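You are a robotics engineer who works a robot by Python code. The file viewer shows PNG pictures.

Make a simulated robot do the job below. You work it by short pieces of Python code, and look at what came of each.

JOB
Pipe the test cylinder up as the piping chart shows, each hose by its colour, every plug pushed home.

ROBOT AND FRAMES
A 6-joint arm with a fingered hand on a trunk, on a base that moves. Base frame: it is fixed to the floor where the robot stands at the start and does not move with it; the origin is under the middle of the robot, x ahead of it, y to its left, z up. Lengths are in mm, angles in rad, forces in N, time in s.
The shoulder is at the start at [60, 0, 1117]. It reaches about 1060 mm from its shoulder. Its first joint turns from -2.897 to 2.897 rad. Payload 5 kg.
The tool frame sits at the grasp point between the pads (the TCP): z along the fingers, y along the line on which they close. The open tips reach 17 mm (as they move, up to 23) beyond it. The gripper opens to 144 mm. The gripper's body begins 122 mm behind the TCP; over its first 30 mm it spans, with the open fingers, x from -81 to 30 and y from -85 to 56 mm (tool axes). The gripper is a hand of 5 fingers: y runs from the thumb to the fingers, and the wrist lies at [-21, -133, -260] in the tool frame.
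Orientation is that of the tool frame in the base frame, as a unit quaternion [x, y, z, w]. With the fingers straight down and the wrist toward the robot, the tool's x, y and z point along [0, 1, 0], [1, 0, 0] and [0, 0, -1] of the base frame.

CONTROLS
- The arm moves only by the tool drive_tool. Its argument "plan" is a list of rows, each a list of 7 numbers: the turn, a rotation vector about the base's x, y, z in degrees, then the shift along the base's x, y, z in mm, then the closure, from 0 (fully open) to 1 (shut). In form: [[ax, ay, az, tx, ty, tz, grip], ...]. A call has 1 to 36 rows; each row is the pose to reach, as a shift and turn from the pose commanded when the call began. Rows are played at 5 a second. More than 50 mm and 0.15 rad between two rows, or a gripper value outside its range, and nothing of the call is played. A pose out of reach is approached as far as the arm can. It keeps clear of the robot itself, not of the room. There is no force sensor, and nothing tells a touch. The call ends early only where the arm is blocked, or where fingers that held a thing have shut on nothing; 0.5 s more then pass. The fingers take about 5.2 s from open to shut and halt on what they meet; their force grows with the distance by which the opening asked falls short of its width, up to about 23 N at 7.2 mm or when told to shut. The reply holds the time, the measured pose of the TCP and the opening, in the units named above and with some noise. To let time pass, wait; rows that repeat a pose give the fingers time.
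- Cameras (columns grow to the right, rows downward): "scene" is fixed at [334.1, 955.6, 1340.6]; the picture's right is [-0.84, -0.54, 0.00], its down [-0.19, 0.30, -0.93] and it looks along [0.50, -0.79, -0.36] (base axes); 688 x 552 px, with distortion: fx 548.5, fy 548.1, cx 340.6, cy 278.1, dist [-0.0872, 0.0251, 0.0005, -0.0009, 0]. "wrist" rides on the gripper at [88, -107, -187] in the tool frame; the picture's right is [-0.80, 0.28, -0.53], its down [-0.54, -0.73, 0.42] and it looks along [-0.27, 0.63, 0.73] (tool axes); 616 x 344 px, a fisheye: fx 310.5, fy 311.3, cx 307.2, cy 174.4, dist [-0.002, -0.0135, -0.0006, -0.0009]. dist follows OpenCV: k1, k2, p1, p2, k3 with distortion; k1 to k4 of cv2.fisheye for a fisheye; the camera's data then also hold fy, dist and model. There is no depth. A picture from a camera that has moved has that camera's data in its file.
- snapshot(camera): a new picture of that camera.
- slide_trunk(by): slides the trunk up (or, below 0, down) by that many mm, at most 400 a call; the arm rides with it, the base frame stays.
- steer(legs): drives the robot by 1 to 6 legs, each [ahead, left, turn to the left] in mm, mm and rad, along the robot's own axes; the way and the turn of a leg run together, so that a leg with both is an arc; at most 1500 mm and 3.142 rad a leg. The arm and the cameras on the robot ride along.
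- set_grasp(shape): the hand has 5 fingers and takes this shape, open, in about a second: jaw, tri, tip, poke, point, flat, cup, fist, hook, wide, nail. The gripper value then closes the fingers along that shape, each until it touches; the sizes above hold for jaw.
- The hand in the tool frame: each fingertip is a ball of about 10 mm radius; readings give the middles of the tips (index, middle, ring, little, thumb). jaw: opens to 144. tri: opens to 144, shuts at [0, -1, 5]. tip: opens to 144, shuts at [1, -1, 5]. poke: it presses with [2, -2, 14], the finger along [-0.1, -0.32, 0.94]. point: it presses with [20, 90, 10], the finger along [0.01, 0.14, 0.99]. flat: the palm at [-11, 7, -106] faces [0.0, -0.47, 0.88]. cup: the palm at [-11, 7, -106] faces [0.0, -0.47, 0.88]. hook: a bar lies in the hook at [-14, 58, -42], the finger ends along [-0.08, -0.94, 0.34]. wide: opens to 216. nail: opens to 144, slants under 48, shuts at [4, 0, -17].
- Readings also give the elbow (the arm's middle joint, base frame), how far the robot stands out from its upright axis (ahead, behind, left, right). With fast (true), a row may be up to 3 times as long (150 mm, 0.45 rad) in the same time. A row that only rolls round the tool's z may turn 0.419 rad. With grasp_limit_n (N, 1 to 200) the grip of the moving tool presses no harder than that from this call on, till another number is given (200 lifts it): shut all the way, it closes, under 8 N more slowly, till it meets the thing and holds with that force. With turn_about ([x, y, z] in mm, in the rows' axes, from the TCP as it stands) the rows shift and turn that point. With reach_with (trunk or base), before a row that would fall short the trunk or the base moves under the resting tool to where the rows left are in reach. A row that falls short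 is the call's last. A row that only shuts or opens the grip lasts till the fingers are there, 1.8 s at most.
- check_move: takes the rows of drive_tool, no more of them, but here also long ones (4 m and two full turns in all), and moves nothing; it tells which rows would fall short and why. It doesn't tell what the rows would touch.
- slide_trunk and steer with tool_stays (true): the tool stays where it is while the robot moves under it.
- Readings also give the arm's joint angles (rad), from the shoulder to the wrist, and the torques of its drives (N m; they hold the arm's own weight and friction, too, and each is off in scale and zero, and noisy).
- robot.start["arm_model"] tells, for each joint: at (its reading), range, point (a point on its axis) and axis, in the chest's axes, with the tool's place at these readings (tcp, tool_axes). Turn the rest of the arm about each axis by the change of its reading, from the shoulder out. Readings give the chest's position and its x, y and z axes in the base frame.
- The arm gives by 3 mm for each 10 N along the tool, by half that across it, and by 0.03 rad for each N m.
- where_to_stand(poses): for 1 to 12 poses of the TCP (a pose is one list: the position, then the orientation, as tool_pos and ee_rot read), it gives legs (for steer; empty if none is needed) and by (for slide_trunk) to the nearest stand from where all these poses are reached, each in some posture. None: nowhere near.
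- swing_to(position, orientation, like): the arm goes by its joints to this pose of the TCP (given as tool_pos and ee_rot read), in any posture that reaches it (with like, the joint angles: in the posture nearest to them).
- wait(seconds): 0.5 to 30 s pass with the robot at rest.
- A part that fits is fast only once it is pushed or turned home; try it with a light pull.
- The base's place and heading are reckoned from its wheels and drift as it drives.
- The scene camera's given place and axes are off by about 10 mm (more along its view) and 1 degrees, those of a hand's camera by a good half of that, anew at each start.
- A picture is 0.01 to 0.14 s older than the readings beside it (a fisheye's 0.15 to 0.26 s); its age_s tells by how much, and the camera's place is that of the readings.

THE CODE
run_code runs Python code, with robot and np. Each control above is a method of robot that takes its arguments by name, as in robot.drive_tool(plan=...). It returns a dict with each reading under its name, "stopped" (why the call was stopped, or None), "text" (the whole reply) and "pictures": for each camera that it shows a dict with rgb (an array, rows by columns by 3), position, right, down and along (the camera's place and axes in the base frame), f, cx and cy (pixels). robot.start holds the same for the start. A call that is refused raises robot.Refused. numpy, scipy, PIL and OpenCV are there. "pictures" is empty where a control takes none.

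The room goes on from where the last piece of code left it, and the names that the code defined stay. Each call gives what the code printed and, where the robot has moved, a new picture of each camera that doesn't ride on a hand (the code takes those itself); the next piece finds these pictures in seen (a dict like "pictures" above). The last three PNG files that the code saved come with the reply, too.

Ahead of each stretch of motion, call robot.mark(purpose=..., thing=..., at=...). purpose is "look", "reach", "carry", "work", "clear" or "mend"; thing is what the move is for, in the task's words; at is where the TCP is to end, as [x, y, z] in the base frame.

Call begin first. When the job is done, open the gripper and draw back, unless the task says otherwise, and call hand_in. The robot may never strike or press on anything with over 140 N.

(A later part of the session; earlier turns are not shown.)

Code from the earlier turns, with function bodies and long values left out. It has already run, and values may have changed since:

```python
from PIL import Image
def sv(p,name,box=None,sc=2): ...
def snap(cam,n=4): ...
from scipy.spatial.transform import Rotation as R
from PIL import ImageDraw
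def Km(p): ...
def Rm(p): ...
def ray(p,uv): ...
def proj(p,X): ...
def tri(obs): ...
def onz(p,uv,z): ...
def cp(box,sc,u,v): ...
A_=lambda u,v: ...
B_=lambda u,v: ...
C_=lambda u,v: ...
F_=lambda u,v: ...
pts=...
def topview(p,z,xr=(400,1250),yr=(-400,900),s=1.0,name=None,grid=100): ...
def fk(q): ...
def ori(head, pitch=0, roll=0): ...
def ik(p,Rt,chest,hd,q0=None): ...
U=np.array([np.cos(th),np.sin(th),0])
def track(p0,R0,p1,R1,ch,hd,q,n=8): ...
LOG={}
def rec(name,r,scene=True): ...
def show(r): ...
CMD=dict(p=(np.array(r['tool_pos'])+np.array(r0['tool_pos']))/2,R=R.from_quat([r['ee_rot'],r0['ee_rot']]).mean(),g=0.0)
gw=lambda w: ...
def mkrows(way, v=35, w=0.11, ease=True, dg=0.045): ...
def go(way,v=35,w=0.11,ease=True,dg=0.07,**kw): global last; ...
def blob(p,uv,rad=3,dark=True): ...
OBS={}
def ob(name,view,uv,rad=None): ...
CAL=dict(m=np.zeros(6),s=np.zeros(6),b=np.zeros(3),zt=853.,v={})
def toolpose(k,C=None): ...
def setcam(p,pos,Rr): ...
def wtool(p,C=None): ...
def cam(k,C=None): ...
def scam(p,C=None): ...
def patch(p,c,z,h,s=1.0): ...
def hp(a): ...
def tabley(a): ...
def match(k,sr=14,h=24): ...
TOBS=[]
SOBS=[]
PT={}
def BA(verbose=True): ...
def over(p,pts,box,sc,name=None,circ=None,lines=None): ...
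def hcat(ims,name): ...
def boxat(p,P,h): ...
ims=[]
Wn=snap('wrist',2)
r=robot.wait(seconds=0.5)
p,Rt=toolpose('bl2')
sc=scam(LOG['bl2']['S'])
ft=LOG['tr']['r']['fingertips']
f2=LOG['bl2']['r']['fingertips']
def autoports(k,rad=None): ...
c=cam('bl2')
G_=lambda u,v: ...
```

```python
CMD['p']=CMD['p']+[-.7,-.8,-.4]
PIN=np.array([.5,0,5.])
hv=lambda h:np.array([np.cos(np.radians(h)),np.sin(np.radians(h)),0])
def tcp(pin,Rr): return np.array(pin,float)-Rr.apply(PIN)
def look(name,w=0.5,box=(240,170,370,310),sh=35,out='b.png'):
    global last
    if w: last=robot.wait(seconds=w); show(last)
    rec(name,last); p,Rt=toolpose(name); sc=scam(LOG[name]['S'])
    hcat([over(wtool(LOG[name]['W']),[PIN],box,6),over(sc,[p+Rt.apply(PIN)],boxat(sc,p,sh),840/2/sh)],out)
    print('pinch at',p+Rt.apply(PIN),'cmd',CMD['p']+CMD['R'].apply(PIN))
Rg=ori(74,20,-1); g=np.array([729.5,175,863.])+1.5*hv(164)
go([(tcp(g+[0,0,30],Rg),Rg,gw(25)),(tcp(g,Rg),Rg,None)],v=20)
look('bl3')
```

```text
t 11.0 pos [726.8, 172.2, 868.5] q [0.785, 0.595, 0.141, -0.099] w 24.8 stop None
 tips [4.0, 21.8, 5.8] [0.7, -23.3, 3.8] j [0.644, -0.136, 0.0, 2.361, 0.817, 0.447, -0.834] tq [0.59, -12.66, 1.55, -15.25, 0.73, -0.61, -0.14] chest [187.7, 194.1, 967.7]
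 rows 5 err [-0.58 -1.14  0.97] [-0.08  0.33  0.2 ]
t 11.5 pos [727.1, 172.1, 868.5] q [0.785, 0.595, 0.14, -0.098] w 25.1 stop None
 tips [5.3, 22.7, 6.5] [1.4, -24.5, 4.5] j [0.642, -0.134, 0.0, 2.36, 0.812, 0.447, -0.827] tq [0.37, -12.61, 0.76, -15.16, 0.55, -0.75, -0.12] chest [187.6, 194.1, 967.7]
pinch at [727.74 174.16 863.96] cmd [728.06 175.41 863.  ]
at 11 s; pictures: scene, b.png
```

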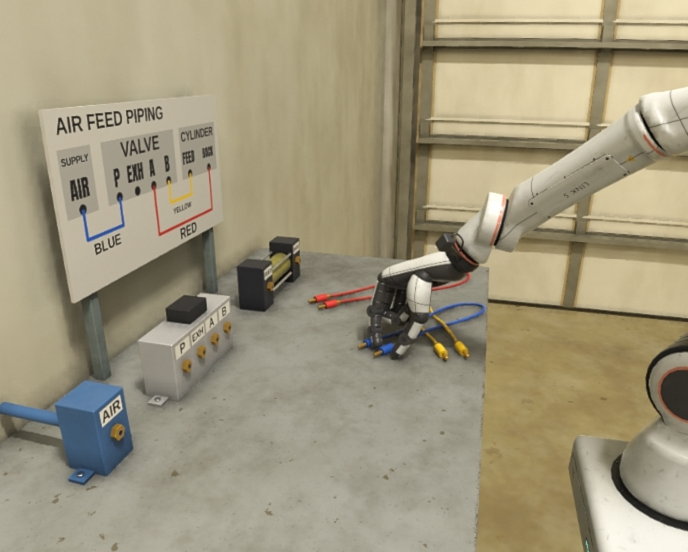

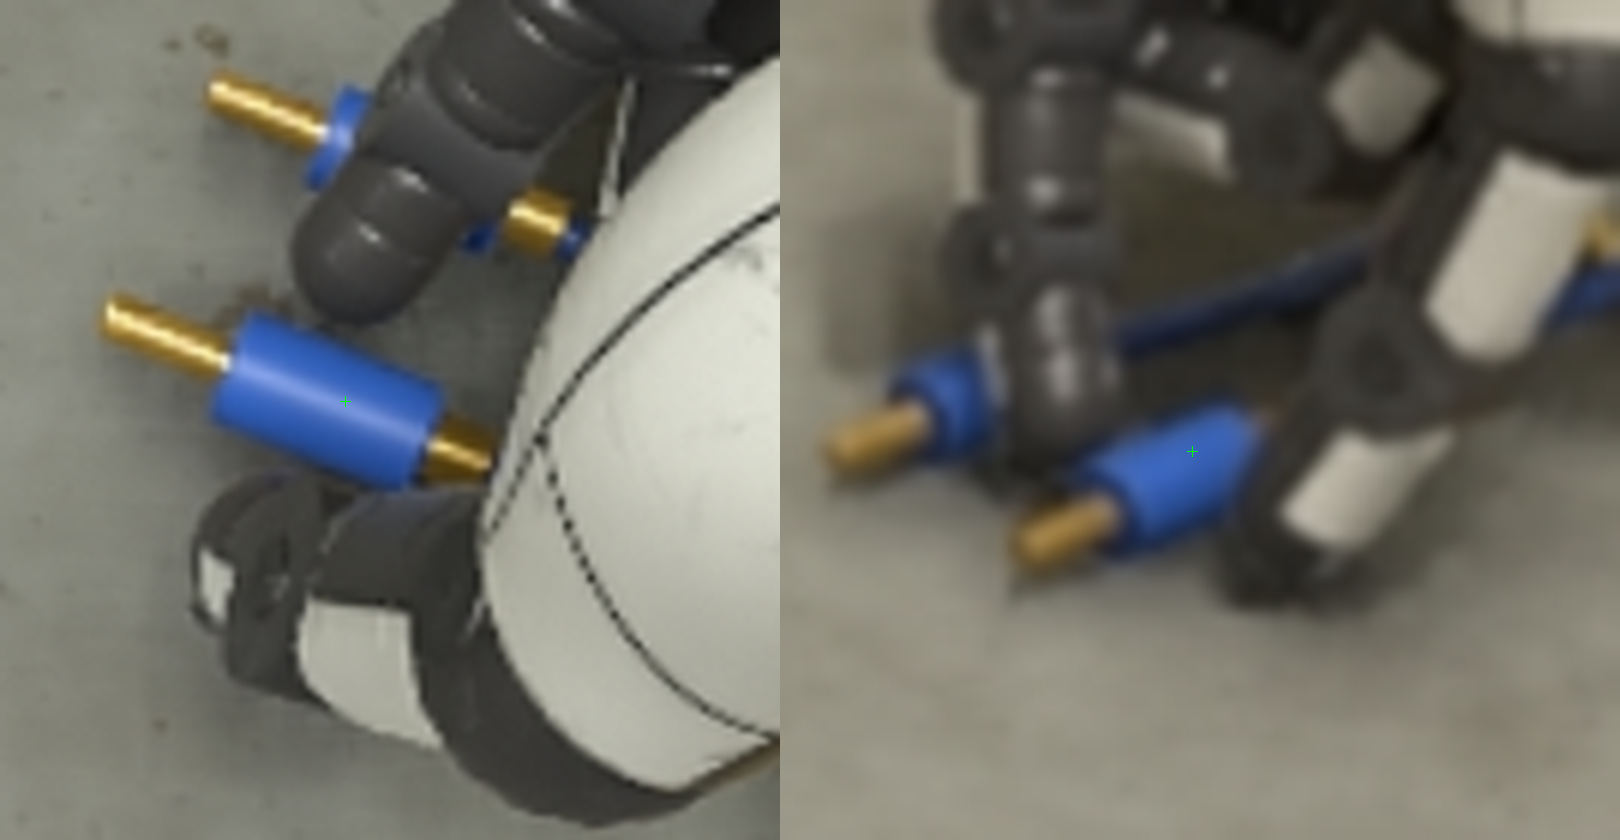

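```python
autoports('bl3'); print(match('bl3')); 
OBS['x1']={'bl2':G_(26,547),'bl3':G_(103,311)}; OBS['x2']={'bl2':G_(106,346),'bl3':G_(209,88)}
OBS['x3']={'bl2':blob(LOG['bl2']['W'],G_(75,300),2.5),'bl3':blob(LOG['bl3']['W'],G_(173,44),2.5)}
BA(); print(PT['x1'],PT['x2'],PT['x3'])
sv(LOG['bl3']['W'],'a.png')
```

```text
28
m [-3.16 -4.72 -6.57  2.33 -4.97 -2.04] [0.65 0.62 0.61 1.26 0.91 2.83] 
s [-3.66 12.69 -9.75 -5.73 -1.54 -7.4 ] b [0.6  1.09 8.49] zt 850.7566841745111 0.7931883264520241
  0 48 rms 0.37 [ 0.    0.01 -0.16  0.82 -0.79  0.11]
  S 78 rms 0.4 None
  bl1 36 rms 0.34 [-0.2  -0.    0.2   0.3  -0.63  0.6 ]
  bl2 39 rms 0.31 [-0.13  0.12 -0.08  0.07  0.32  0.24]
  bl3 37 rms 0.34 [ 0.48  0.41 -0.28  0.98  0.07 -0.85]
  st 67 rms 0.3 [-0.21 -0.17 -0.01 -1.7   0.38 -0.42]
  tr 61 rms 0.32 [ 0.13 -0.37  0.36 -0.72 -0.95  0.3 ]
AIR [875.66 630.97 900.44] uv 1024.9 338.5
P [927.96 461.47 900.51] uv 1023.8 161.1
EXH [942.26 415.62 900.34] uv 1023.6 113.0
A [956.5  370.12 900.28] uv 1023.5 65.4
B [970.45 324.41 900.39] uv 1023.1 17.6
FEED [1032.14  126.33  900.18] uv 1022.4 -189.9
BACK [1084.65  -44.38  900.19] uv 1021.1 -368.5
[738.2  207.11 860.09] [778.07 195.58 858.03] [790.99 200.95 849.53]
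at 11 s; pictures: a.png
```

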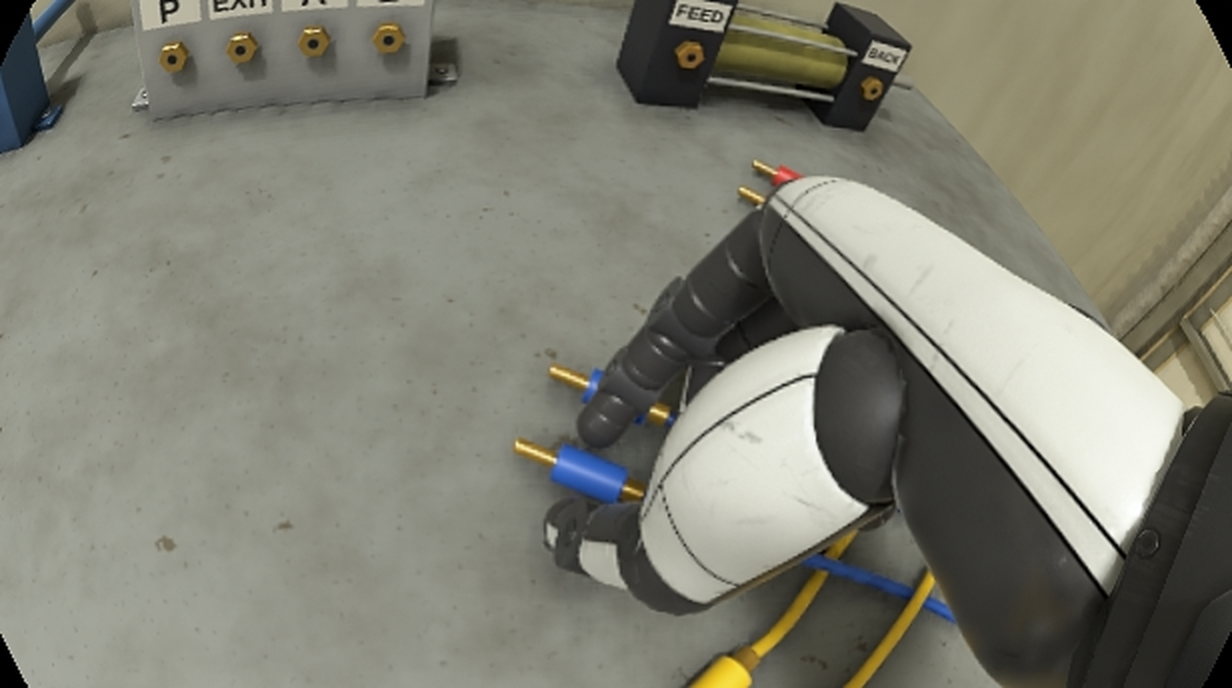

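```python
go([(CMD['p']+[.8,0,2.0],None,gw(20))])
go([(None,None,1.0)],dg=1,grasp_limit_n=200)
look('bl4')
```

```text
t 12.6 pos [730.3, 172.3, 872.7] q [0.785, 0.595, 0.143, -0.098] w 17.5 stop None
 tips [3.6, 10.1, 3.6] [0.6, -12.2, 1.8] j [0.642, -0.14, 0.0, 2.358, 0.813, 0.449, -0.827] tq [0.32, -12.88, 0.94, -13.74, 0.36, -0.5, -0.22] chest [187.5, 194.1, 967.7]
 rows 1 err [ 2.12 -1.04  3.17] [-0.04  0.08  0.16]
t 13.3 pos [730.0, 172.3, 871.5] q [0.785, 0.595, 0.143, -0.098] w 16.6 stop None
 tips [1.9, 13.4, 4.5] [0.0, -13.7, 3.2] j [0.642, -0.14, 0.0, 2.36, 0.819, 0.447, -0.833] tq [0.01, -12.53, 0.72, -14.22, 0.53, -0.56, -0.04] chest [187.8, 194.1, 967.6]
 rows 1 err [ 1.82 -1.04  1.97] [-0.04  0.08  0.16]
t 13.9 pos [730.0, 172.3, 871.5] q [0.785, 0.595, 0.143, -0.098] w 16.6 stop None
 tips [1.9, 13.4, 4.5] [0.0, -13.7, 3.2] j [0.642, -0.14, 0.0, 2.36, 0.819, 0.447, -0.833] tq [0.74, -13.53, 0.81, -14.52, 0.53, -0.48, -0.12] chest [187.8, 194.1, 967.6]
pinch at [730.67 174.37 866.97] cmd [728.86 175.41 865.  ]
at 14 s; pictures: scene, b.png
```

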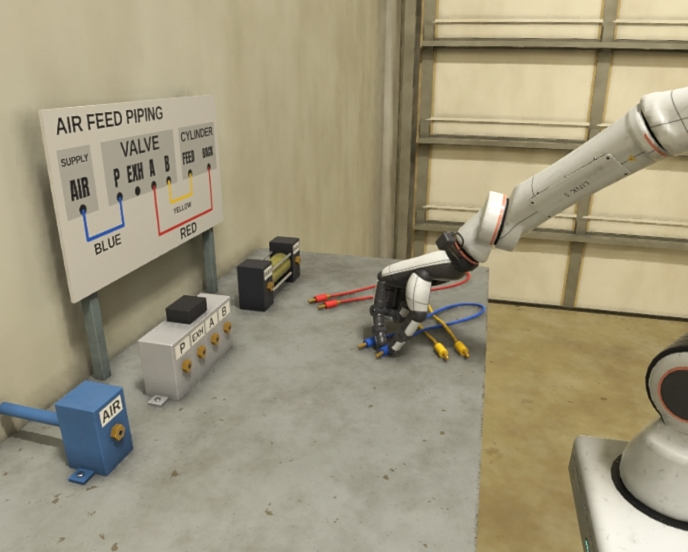

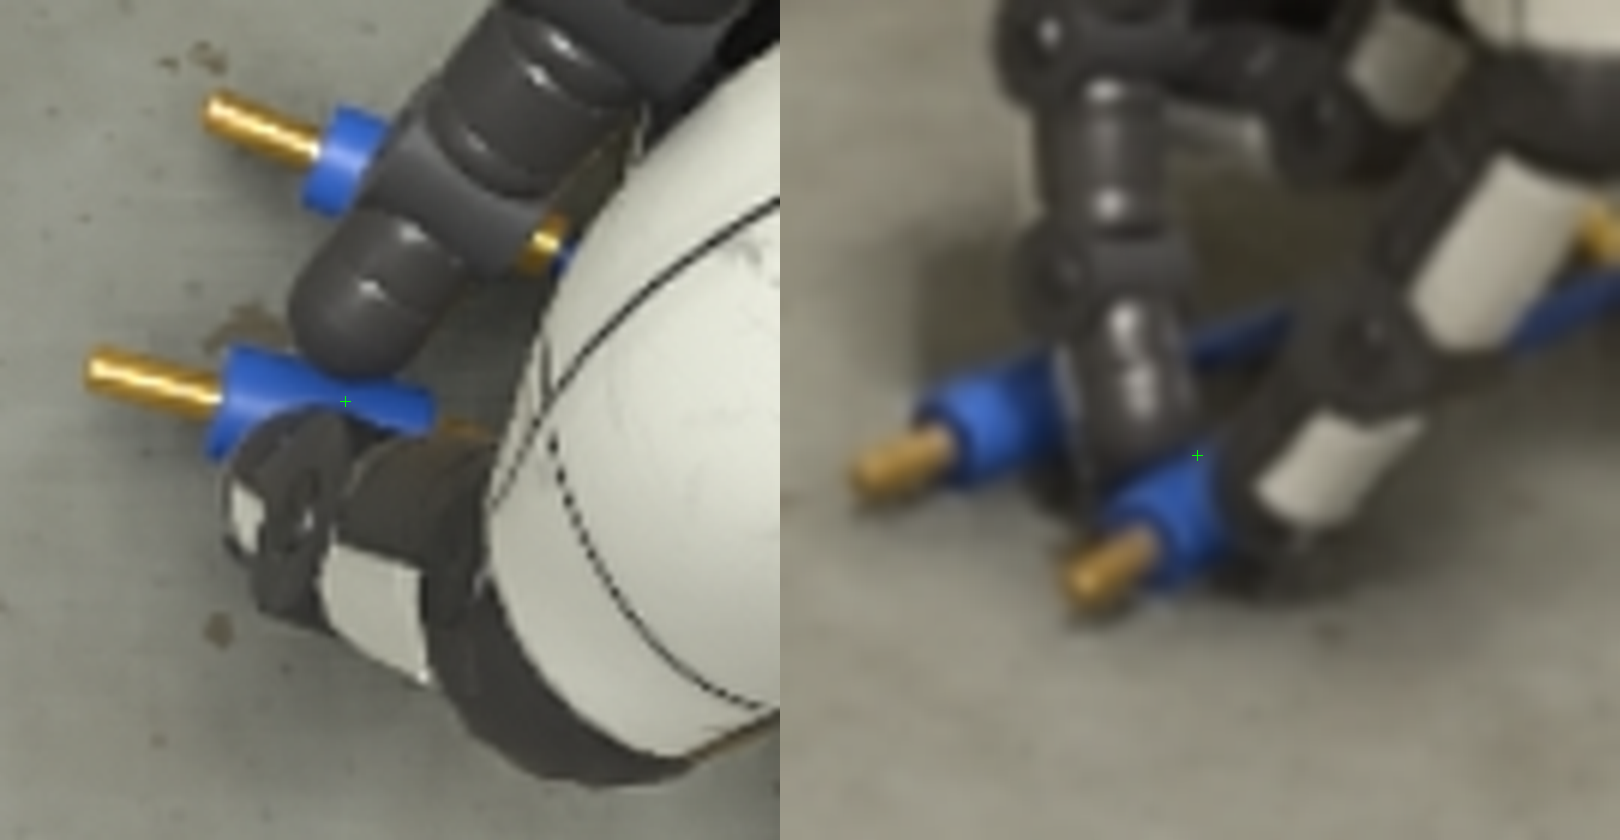

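```python
robot.mark(purpose='carry',thing='blue hose plug, over the yellow end to undo the weave',at=[600,150,870])
go([(CMD['p']+[0,-1,16],None,None)],v=8.1)
look('bl5')
```

```text
t 14.8 pos [728.4, 173.4, 886.2] q [0.785, 0.595, 0.142, -0.099] w 2.8 stop stopped in row 2: the held thing left the tool; the commanded pose is now the measured one
 tips [1.9, 10.7, 5.5] [0.3, -12.3, 4.0] j [0.642, -0.166, 0.0, 2.342, 0.723, 0.48, -0.745] tq [0.74, -13.77, 0.54, -17.71, 1.08, -0.55, -0.01] chest [187.8, 194.1, 967.6]
 rows 2 err [0.22 1.06 0.67] [-0.02  0.24  0.18]
time: 14.8
tool_pos: [728.4, 173.4, 886.2]
ee_rot: [0.785, 0.595, 0.142, -0.099]
grip_width: 2.8
shape: tip
fingertips: [[1.9, 10.7, 5.5], [-11.3, -4.7, -67.5], [-35.0, -10.8, -78.8], [-51.1, -12.3, -86.7], [0.3, -12.3, 4.0]]
joint angles: [0.642, -0.166, 0.0, 2.342, 0.723, 0.48, -0.745]
joint torques: [0.74, -13.77, 0.54, -17.71, 1.08, -0.55, -0.01]
elbow: [225.7, 219.7, 1323.9]
joints allow a turn about the tool's z of: [0.0, 0.0]
trunk travel left (down, up): [-377.0, 213.0]
robot x, y, heading: [193.4, 191.7, 0.319]
stands out: [547.0, 319.0, 319.0, 319.0]
chest position: [187.8, 194.1, 967.6]
chest axes: [[0.9497, 0.3133, -0.0003], [-0.3133, 0.9497, 0.0001], [0.0003, 0.0, 1.0]]
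stopped in row 2: the held thing left the tool; the commanded pose is now the measured one
t 15.3 pos [728.5, 173.4, 886.3] q [0.785, 0.595, 0.142, -0.099] w 0.1 stop None
 tips [4.2, 6.4, 6.0] [0.0, -7.6, 4.2] j [0.642, -0.166, 0.0, 2.342, 0.723, 0.48, -0.747] tq [0.55, -14.36, 1.11, -17.36, 0.93, -0.68, 0.08] chest [187.8, 194.1, 967.6]
pinch at [729.15 175.47 881.77] cmd [728.86 174.41 881.  ]
at 15 s; pictures: scene, b.png
```

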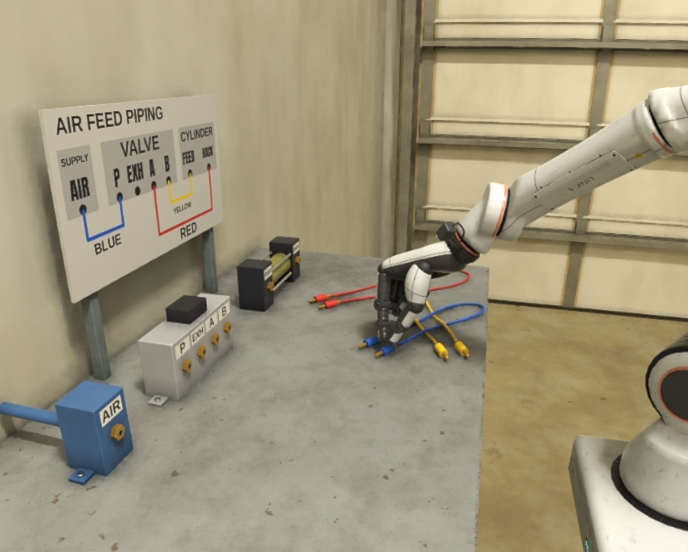

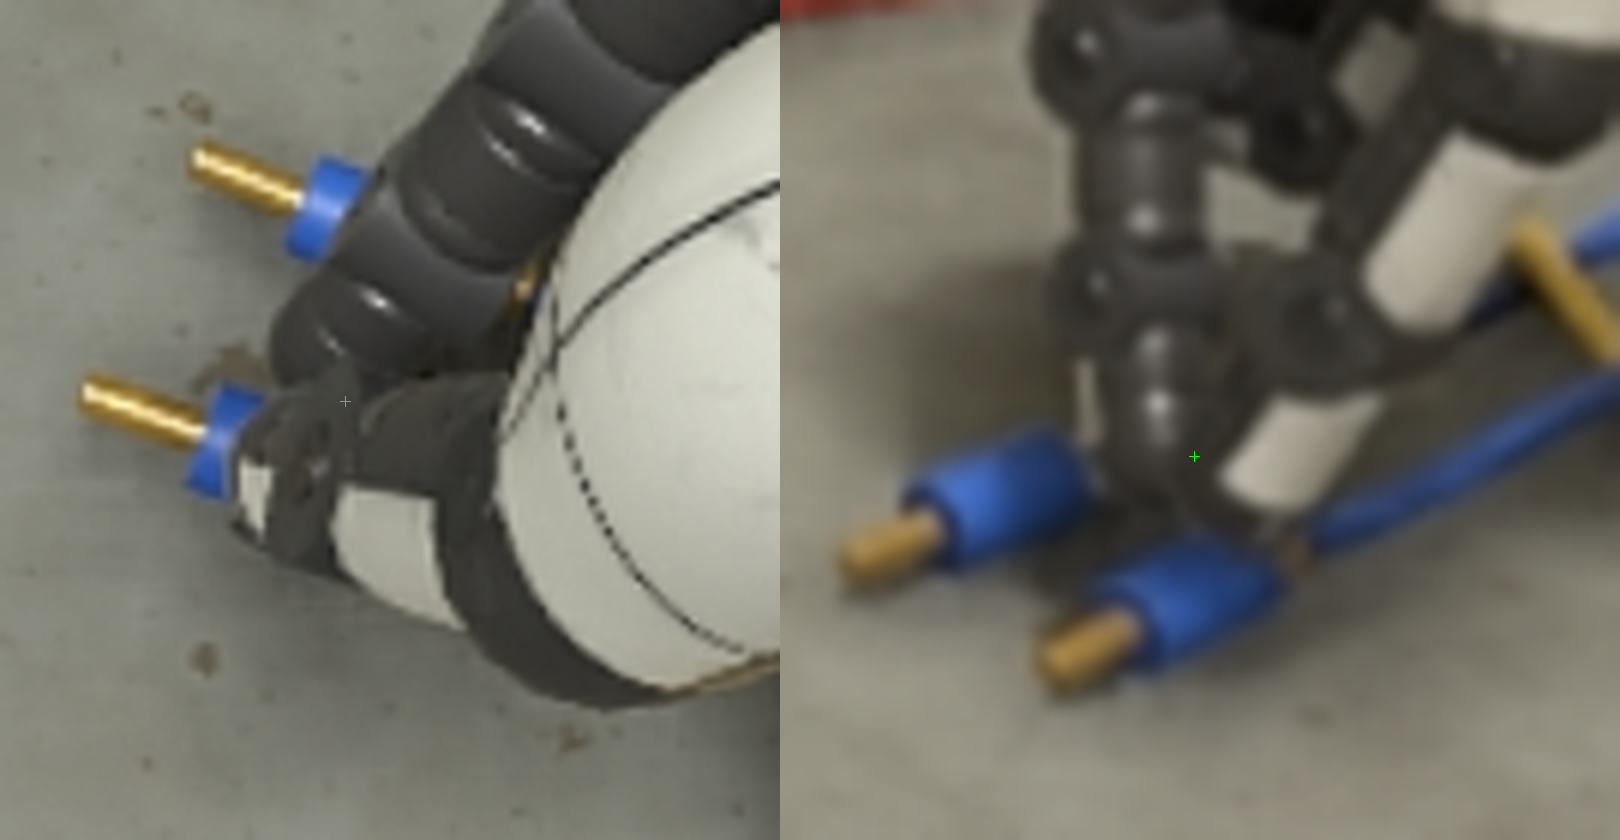

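```python
def resync():
    CMD.update(p=np.array(last['tool_pos']),R=R.from_quat(last['ee_rot']))
resync()
robot.mark(purpose='mend',thing='blue hose plug',at=[728,176,856])
go([([728,176,910],ori(75,0),gw(20))])
r=robot.set_grasp(shape='nail'); show(r); CMD['g']=0
go([([728,176,890],None,gw(28))],dg=1)
look('bl6',w=1.0,box=(230,150,390,310),sh=45)
```

```text
t 16.6 pos [727.8, 174.5, 909.5] q [0.793, 0.609, -0.002, 0.001] w 19.1 stop None
 tips [1.5, 20.8, 5.5] [0.2, -22.6, 3.3] j [0.386, -0.208, 0.0, 2.25, -0.401, 0.55, 0.246] tq [0.15, -13.51, 1.08, -17.31, -0.23, -1.86, 0.15] chest [187.8, 194.3, 967.6]
 rows 4 err [-0.2 -1.5 -0.5] [-0.23  0.11  0.05]
t 17.5 pos [727.8, 174.5, 909.1] q [0.792, 0.61, -0.002, 0.0] w 136.0 stop None
 tips [-0.3, 81.3, 3.9] [0.5, -81.9, 3.0] j [0.387, -0.206, 0.0, 2.248, -0.394, 0.55, 0.237] tq [0.42, -14.61, 0.45, -17.42, -0.24, -1.97, 0.05] chest [187.8, 194.2, 967.6]
t 18.3 pos [728.1, 174.3, 888.2] q [0.793, 0.61, -0.001, 0.001] w 102.8 stop None
 tips [-1.2, 59.3, 6.4] [0.4, -59.8, 3.4] j [0.387, -0.18, 0.0, 2.278, -0.407, 0.489, 0.286] tq [0.55, -14.68, 0.95, -17.54, -0.26, -1.96, 0.2] chest [187.8, 194.2, 967.6]
 rows 1 err [ 0.1 -1.7 -1.8] [-0.16  0.02  0.14]
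t 19.4 pos [728.1, 174.2, 888.5] q [0.793, 0.61, 0.0, 0.001] w 33.0 stop None
 tips [3.2, 25.3, -16.4] [3.6, -26.9, -17.9] j [0.387, -0.18, 0.0, 2.279, -0.408, 0.489, 0.286] tq [-0.24, -14.07, 0.37, -17.57, -0.37, -1.9, 0.14] chest [187.8, 194.2, 967.6]
pinch at [728.23 174.68 883.5 ] cmd [728.13 176.48 885.  ]
at 19 s; pictures: scene, b.png
```

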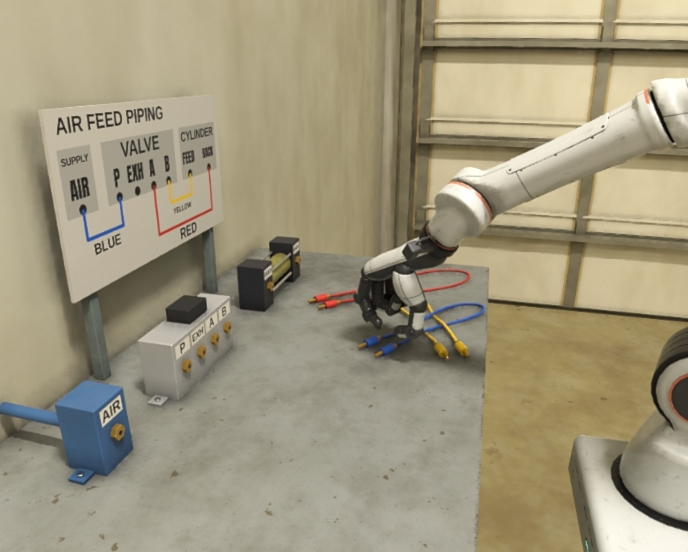

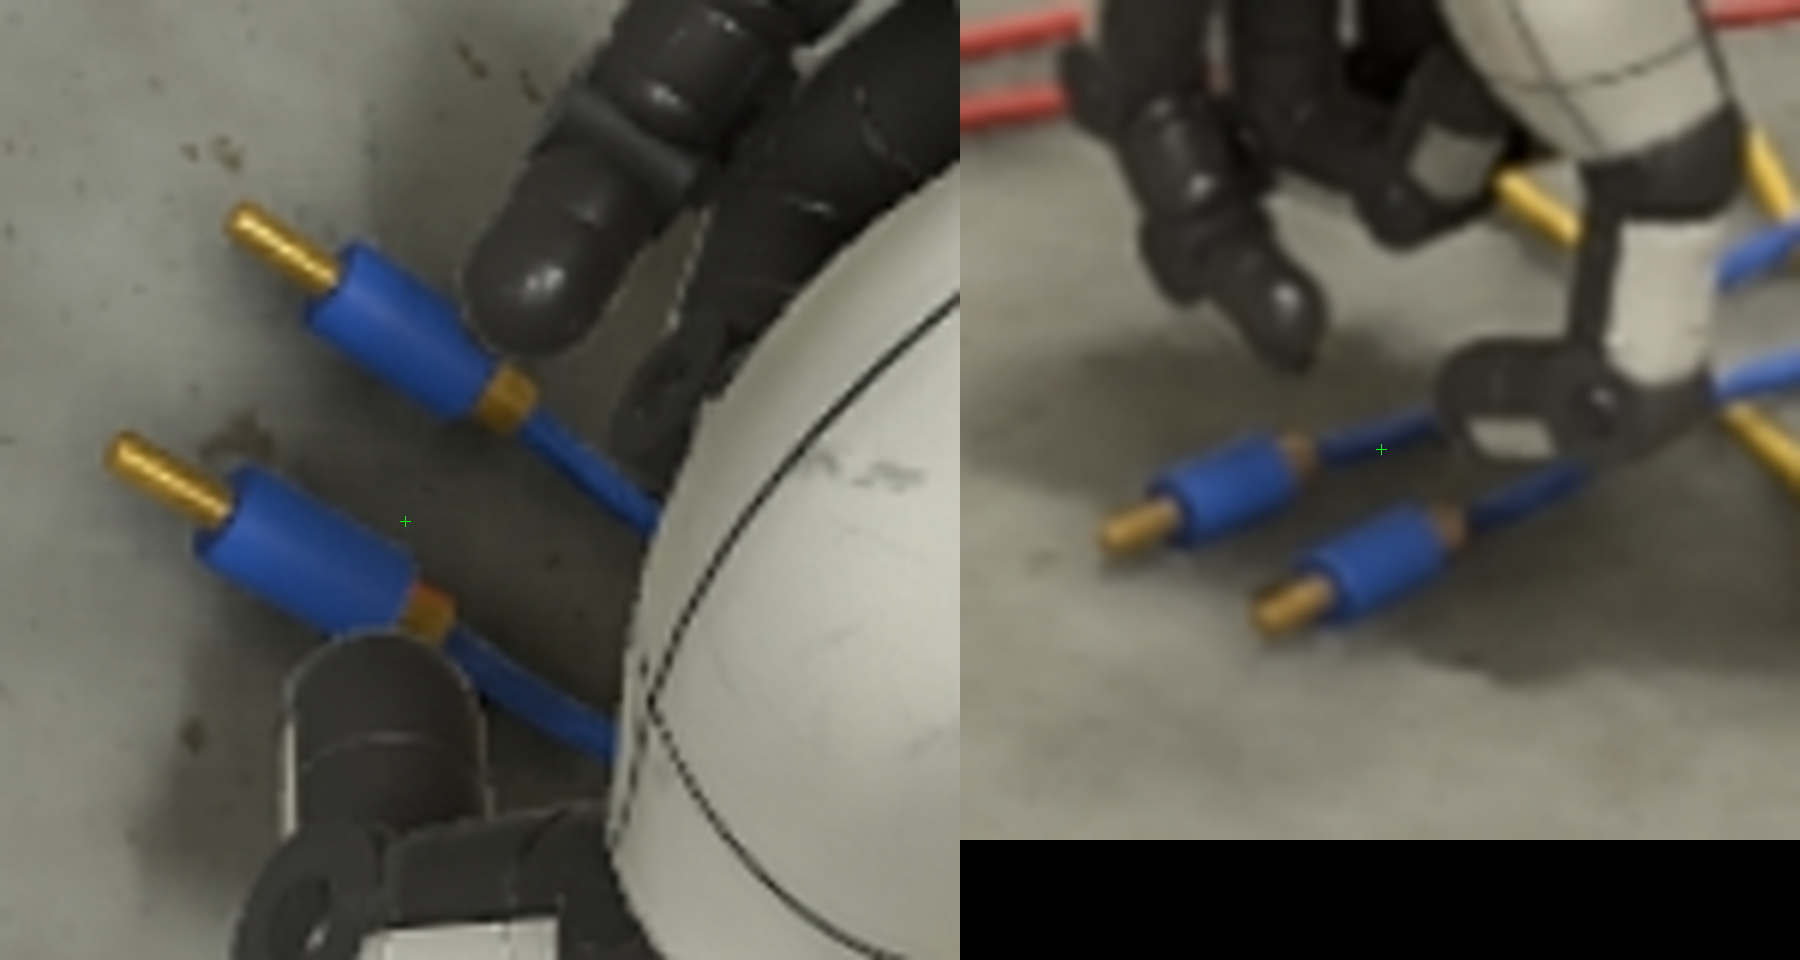

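```python
PIN=np.array([3.5,0,-12.])
def addview(k,ba=True,verbose=False):
    autoports(k); n=match(k)
    if ba: BA(verbose)
    print('matches',n,[q for q in ('AIR','P','EXH','A','B','FEED','BACK') if k in OBS[q]],'dv',CAL['v'].get(k),'m',CAL['m'],'zt',round(CAL['zt'],1))
def cyl_lines(p,a,b,r,col):
    a=np.array(a,float);b=np.array(b,float);d=(b-a)/np.linalg.norm(b-a); n=np.cross(d,a-p['position']); n/=np.linalg.norm(n); m=np.cross(d,n)
    t=np.linspace(0,2*np.pi,25)[:,None]; c=r*(np.cos(t)*n+np.sin(t)*m)
    return [(a+c,col),(b+c,col),([a+r*n,b+r*n],col),([a-r*n,b-r*n],col)]
def plug_lines(p,c,d,col=(0,255,0)):
    c=np.array(c,float);d=np.array(d,float)
    return cyl_lines(p,c-14*d,c+14*d,8,col)+cyl_lines(p,c+14*d,c+32*d,3,col)+cyl_lines(p,c-23*d,c-14*d,5,col)
addview('bl6')
c=cam('bl6'); H_=lambda u,v:cp((230,150),6,u,v); zp=CAL['zt']+8
a=onz(c,H_(121,451),zp); b=onz(c,H_(447,630),zp); d=(a-b)/np.linalg.norm(a-b); pc=a-32*d; print(a,b,pc,np.degrees(np.arctan2(d[1],d[0])),np.linalg.norm(a-b))
over(c,[],(230,190,330,280),10,'a.png',lines=plug_lines(c,pc,d))
```

```text
matches 21 ['FEED', 'BACK'] dv [-0.75  0.78  0.39  0.06 -0.35 -0.4 ] m [-3.13 -5.08 -6.82  1.96 -5.18 -2.47] zt 850.7
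[735.72 206.55 858.72] [723.55 152.76 858.72] [728.66 175.34 858.72] 77.24855116156556 55.15307037783532
at 19 s; pictures: a.png
```

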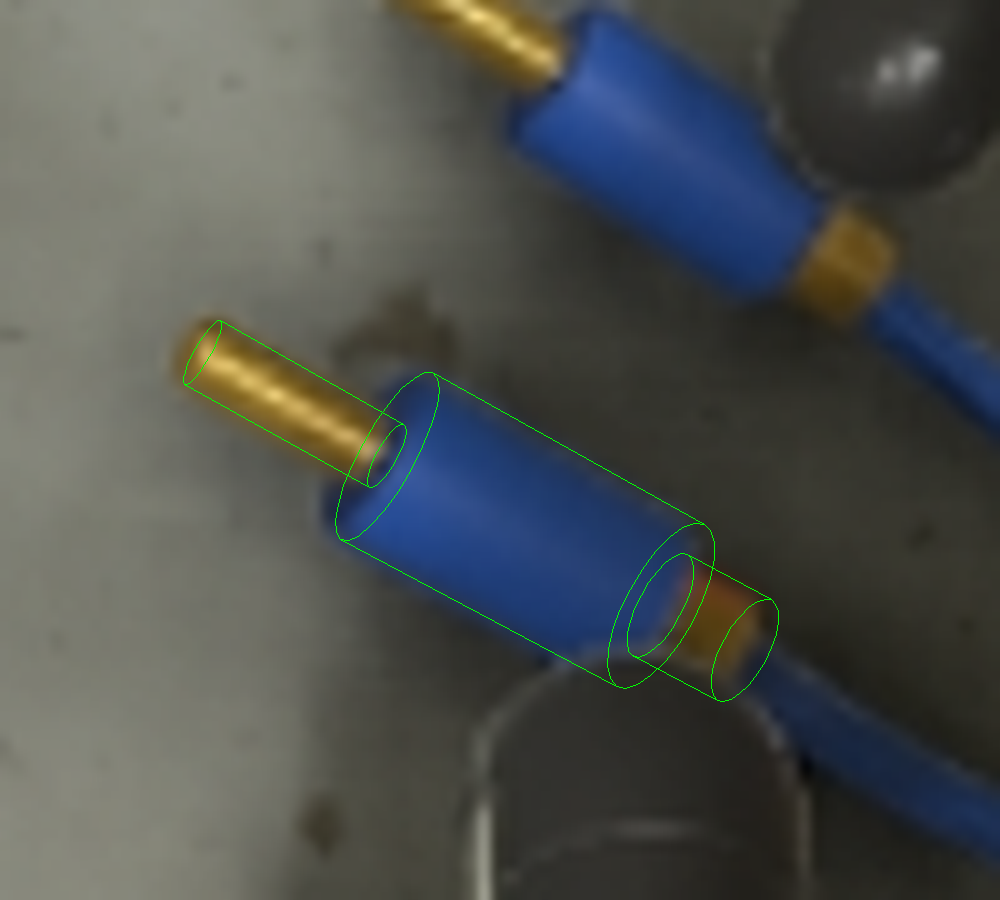

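```python
CMD['p']=CMD['p']+[0,-1.5,-1]
Rg=ori(77,0,0); g=np.array([729,176.5,859.7])+1.0*hv(167)
go([(tcp(g+[0,0,20],Rg),Rg,gw(24)),(tcp(g,Rg),Rg,None)],v=11)
look('bl7',box=(250,150,410,310),sh=45)
```

```text
t 20.8 pos [729.9, 174.1, 852.3] q [0.783, 0.622, 0.005, 0.005] w 24.5 stop None
 tips [3.3, 21.8, -16.4] [3.2, -24.3, -18.1] j [0.405, -0.124, 0.0, 2.332, -0.384, 0.337, 0.314] tq [-0.4, -10.72, 0.7, -11.81, -0.03, -0.62, -0.01] chest [187.5, 194.1, 967.9]
 rows 5 err [2.66 0.79 4.6 ] [-0.09 -0.81 -0.07]
t 21.3 pos [729.7, 174.2, 852.2] q [0.783, 0.622, 0.006, 0.006] w 25.0 stop None
 tips [3.3, 21.8, -16.4] [3.2, -24.3, -18.1] j [0.403, -0.127, 0.0, 2.335, -0.389, 0.333, 0.323] tq [-0.42, -11.07, 1.22, -11.8, -0.09, -0.83, 0.05] chest [187.4, 194.2, 967.7]
pinch at [730.29 177.63 864.21] cmd [728.03 176.72 859.7 ]
at 21 s; pictures: scene, b.png
```

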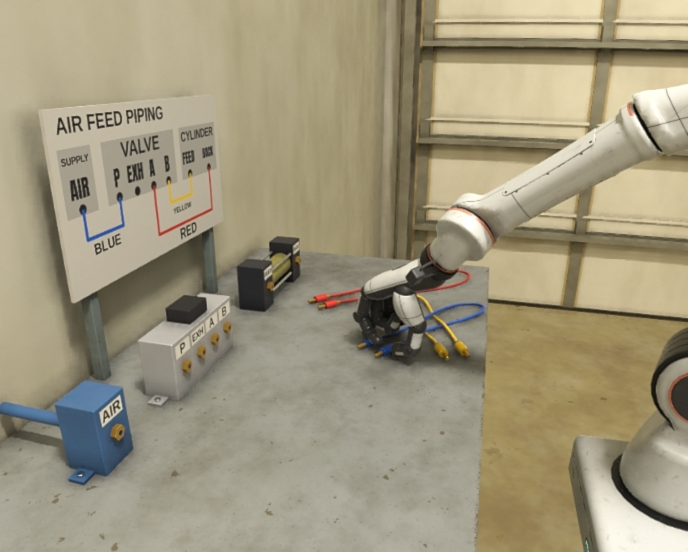

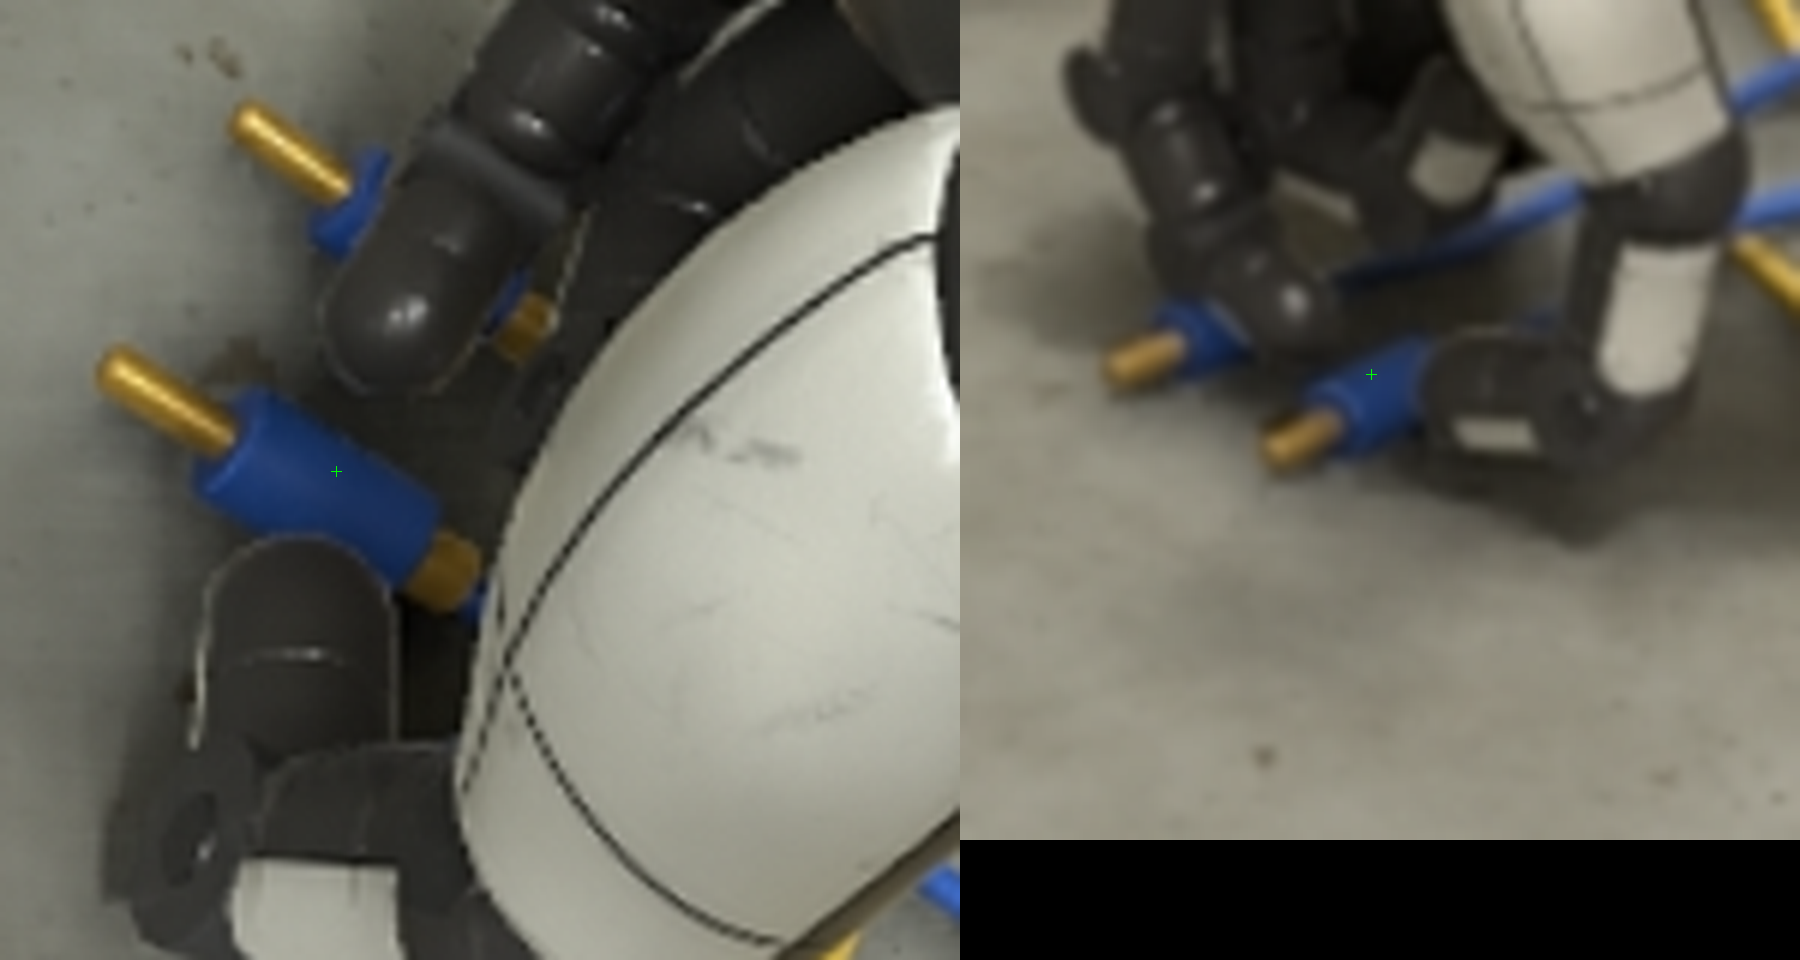

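```python
g2=g+6*hv(167)
go([(tcp(g+[0,0,6]+3*hv(167),Rg),Rg,None),(tcp(g2+[0,0,4],Rg),Rg,None),(tcp(g2,Rg),Rg,None)],v=6)
look('bl8',box=(250,150,410,310),sh=45)
```

```text
t 22.1 pos [723.7, 174.8, 853.6] q [0.783, 0.622, 0.006, 0.005] w 24.2 stop None
 tips [3.3, 21.8, -16.4] [3.2, -24.3, -18.1] j [0.403, -0.143, 0.0, 2.351, -0.386, 0.337, 0.318] tq [-0.45, -9.69, 0.81, -11.53, -0.16, -0.7, -0.03] chest [187.4, 194.2, 967.8]
 rows 3 err [2.31 0.14 5.9 ] [-0.02 -0.89 -0.07]
t 22.6 pos [723.6, 174.9, 853.5] q [0.783, 0.622, 0.006, 0.006] w 24.5 stop None
 tips [3.3, 21.8, -16.4] [3.2, -24.3, -18.1] j [0.403, -0.145, 0.0, 2.354, -0.389, 0.333, 0.323] tq [0.69, -10.35, 0.53, -11.79, -0.14, -0.63, 0.16] chest [187.4, 194.2, 967.7]
pinch at [724.2  178.33 865.51] cmd [722.18 178.07 859.7 ]
at 23 s; pictures: scene, b.png
```

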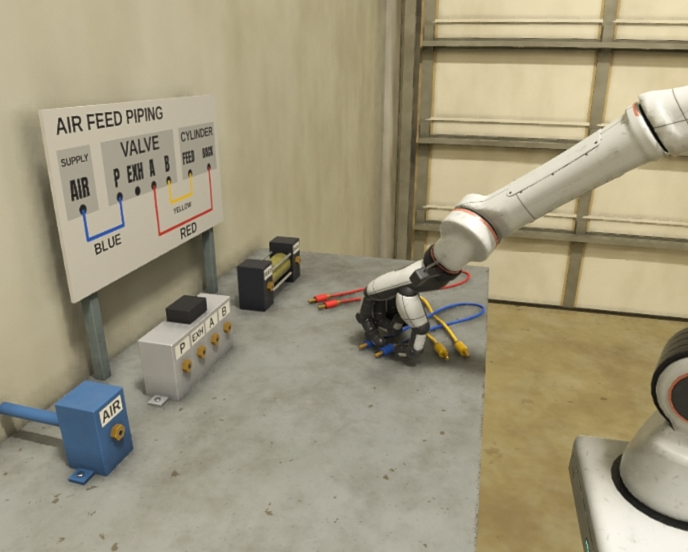

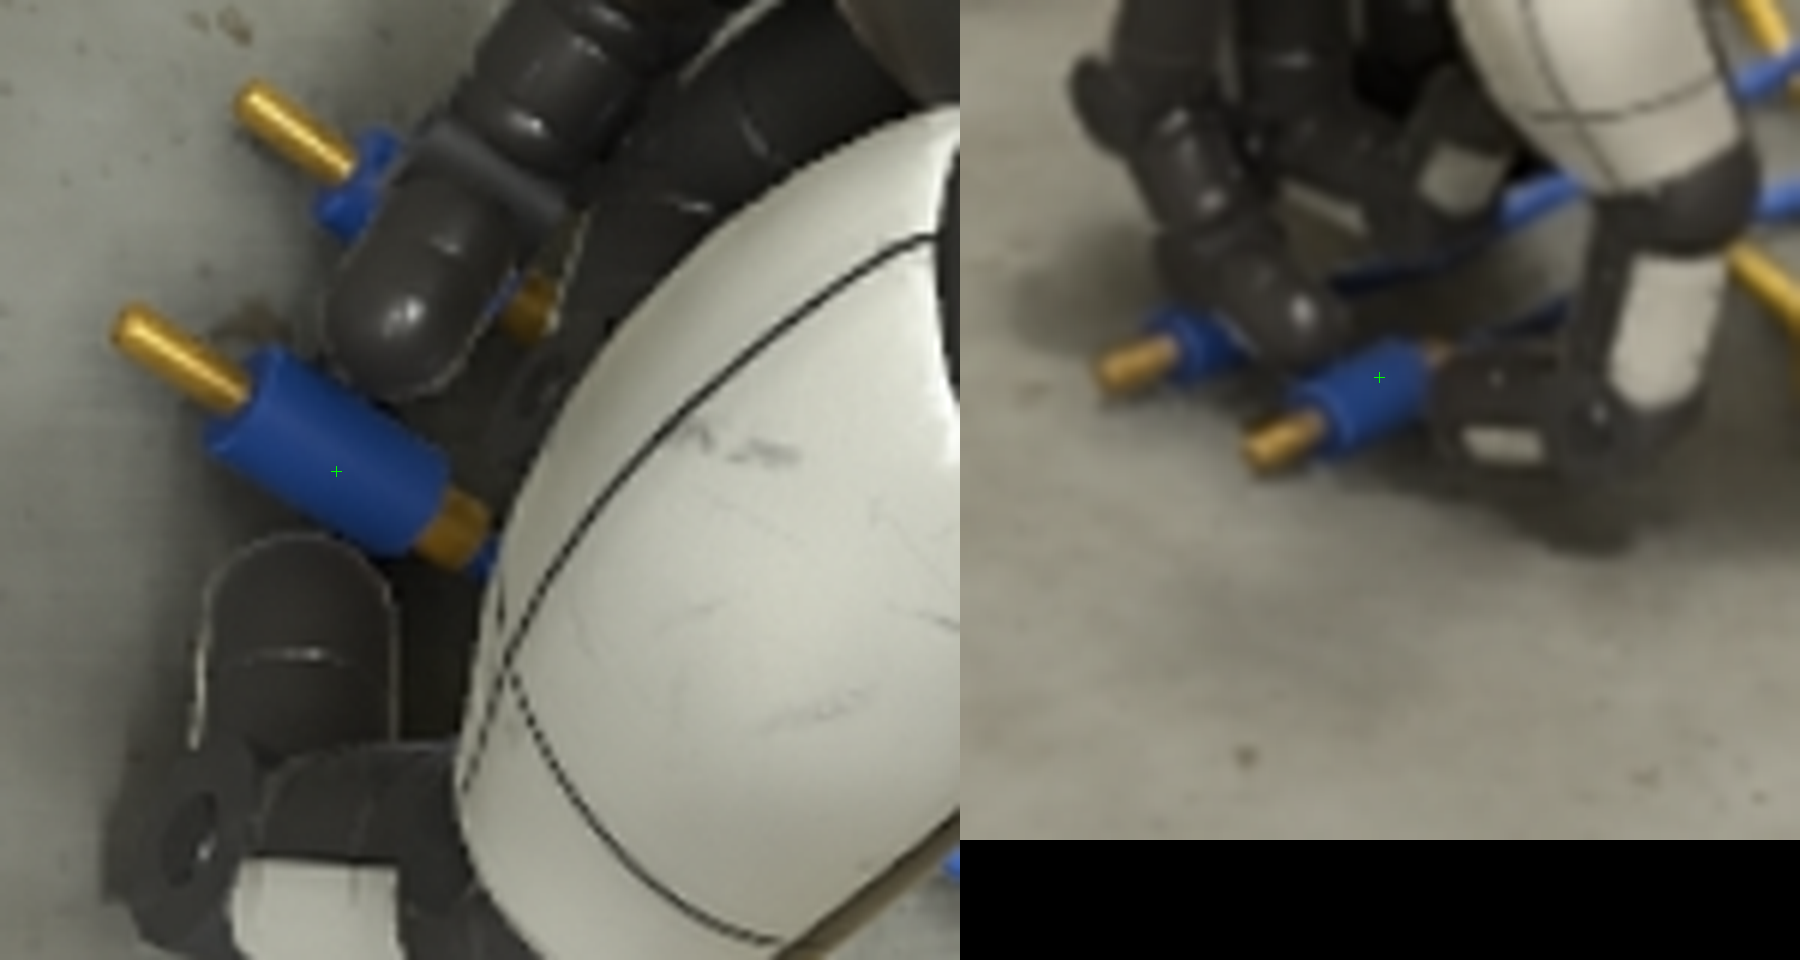

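```python
k='bl6';p,Rt=toolpose(k);sc=scam(LOG[k]['S']);bx=boxat(sc,p,45);SS=lambda u,v:cp(bx,840/90,u-960,v)
for nm,a,b in [('itip',(535,280),(1278,315)),('DIP',(620,150),(1205,245)),('ttip',(385,730),(1492,395)),('IP',(440,930),(1645,400))]:
    X,e=tri([(cam(k),H_(*a)),(sc,SS(*b))]); print(nm,Rt.inv().apply(X-p),e)
sv(LOG['bl6']['S'],'a.png',(345,270,445,360),12)
sv(LOG['bl8']['S'],'b.png',(340,280,480,380),10)
im=LOG['bl8']['W']['rgb'].astype(float); sv((255*(im/255)**.6).astype(np.uint8),'c.png',(230,120,480,344),5)
```

```text
itip [  3.74  27.91 -16.18] [-0.03  0.47 -0.96 -0.52]
DIP [  1.24  49.2  -22.91] [-0.05  0.27 -0.5  -0.37]
ttip [  6.05 -38.33 -21.9 ] [-0.26 -1.14  3.05  0.33]
IP [ -7.21 -57.35 -23.91] [-0.02 -0.06  0.16 -0.01]
at 23 s; pictures: a.png, b.png, c.png
```

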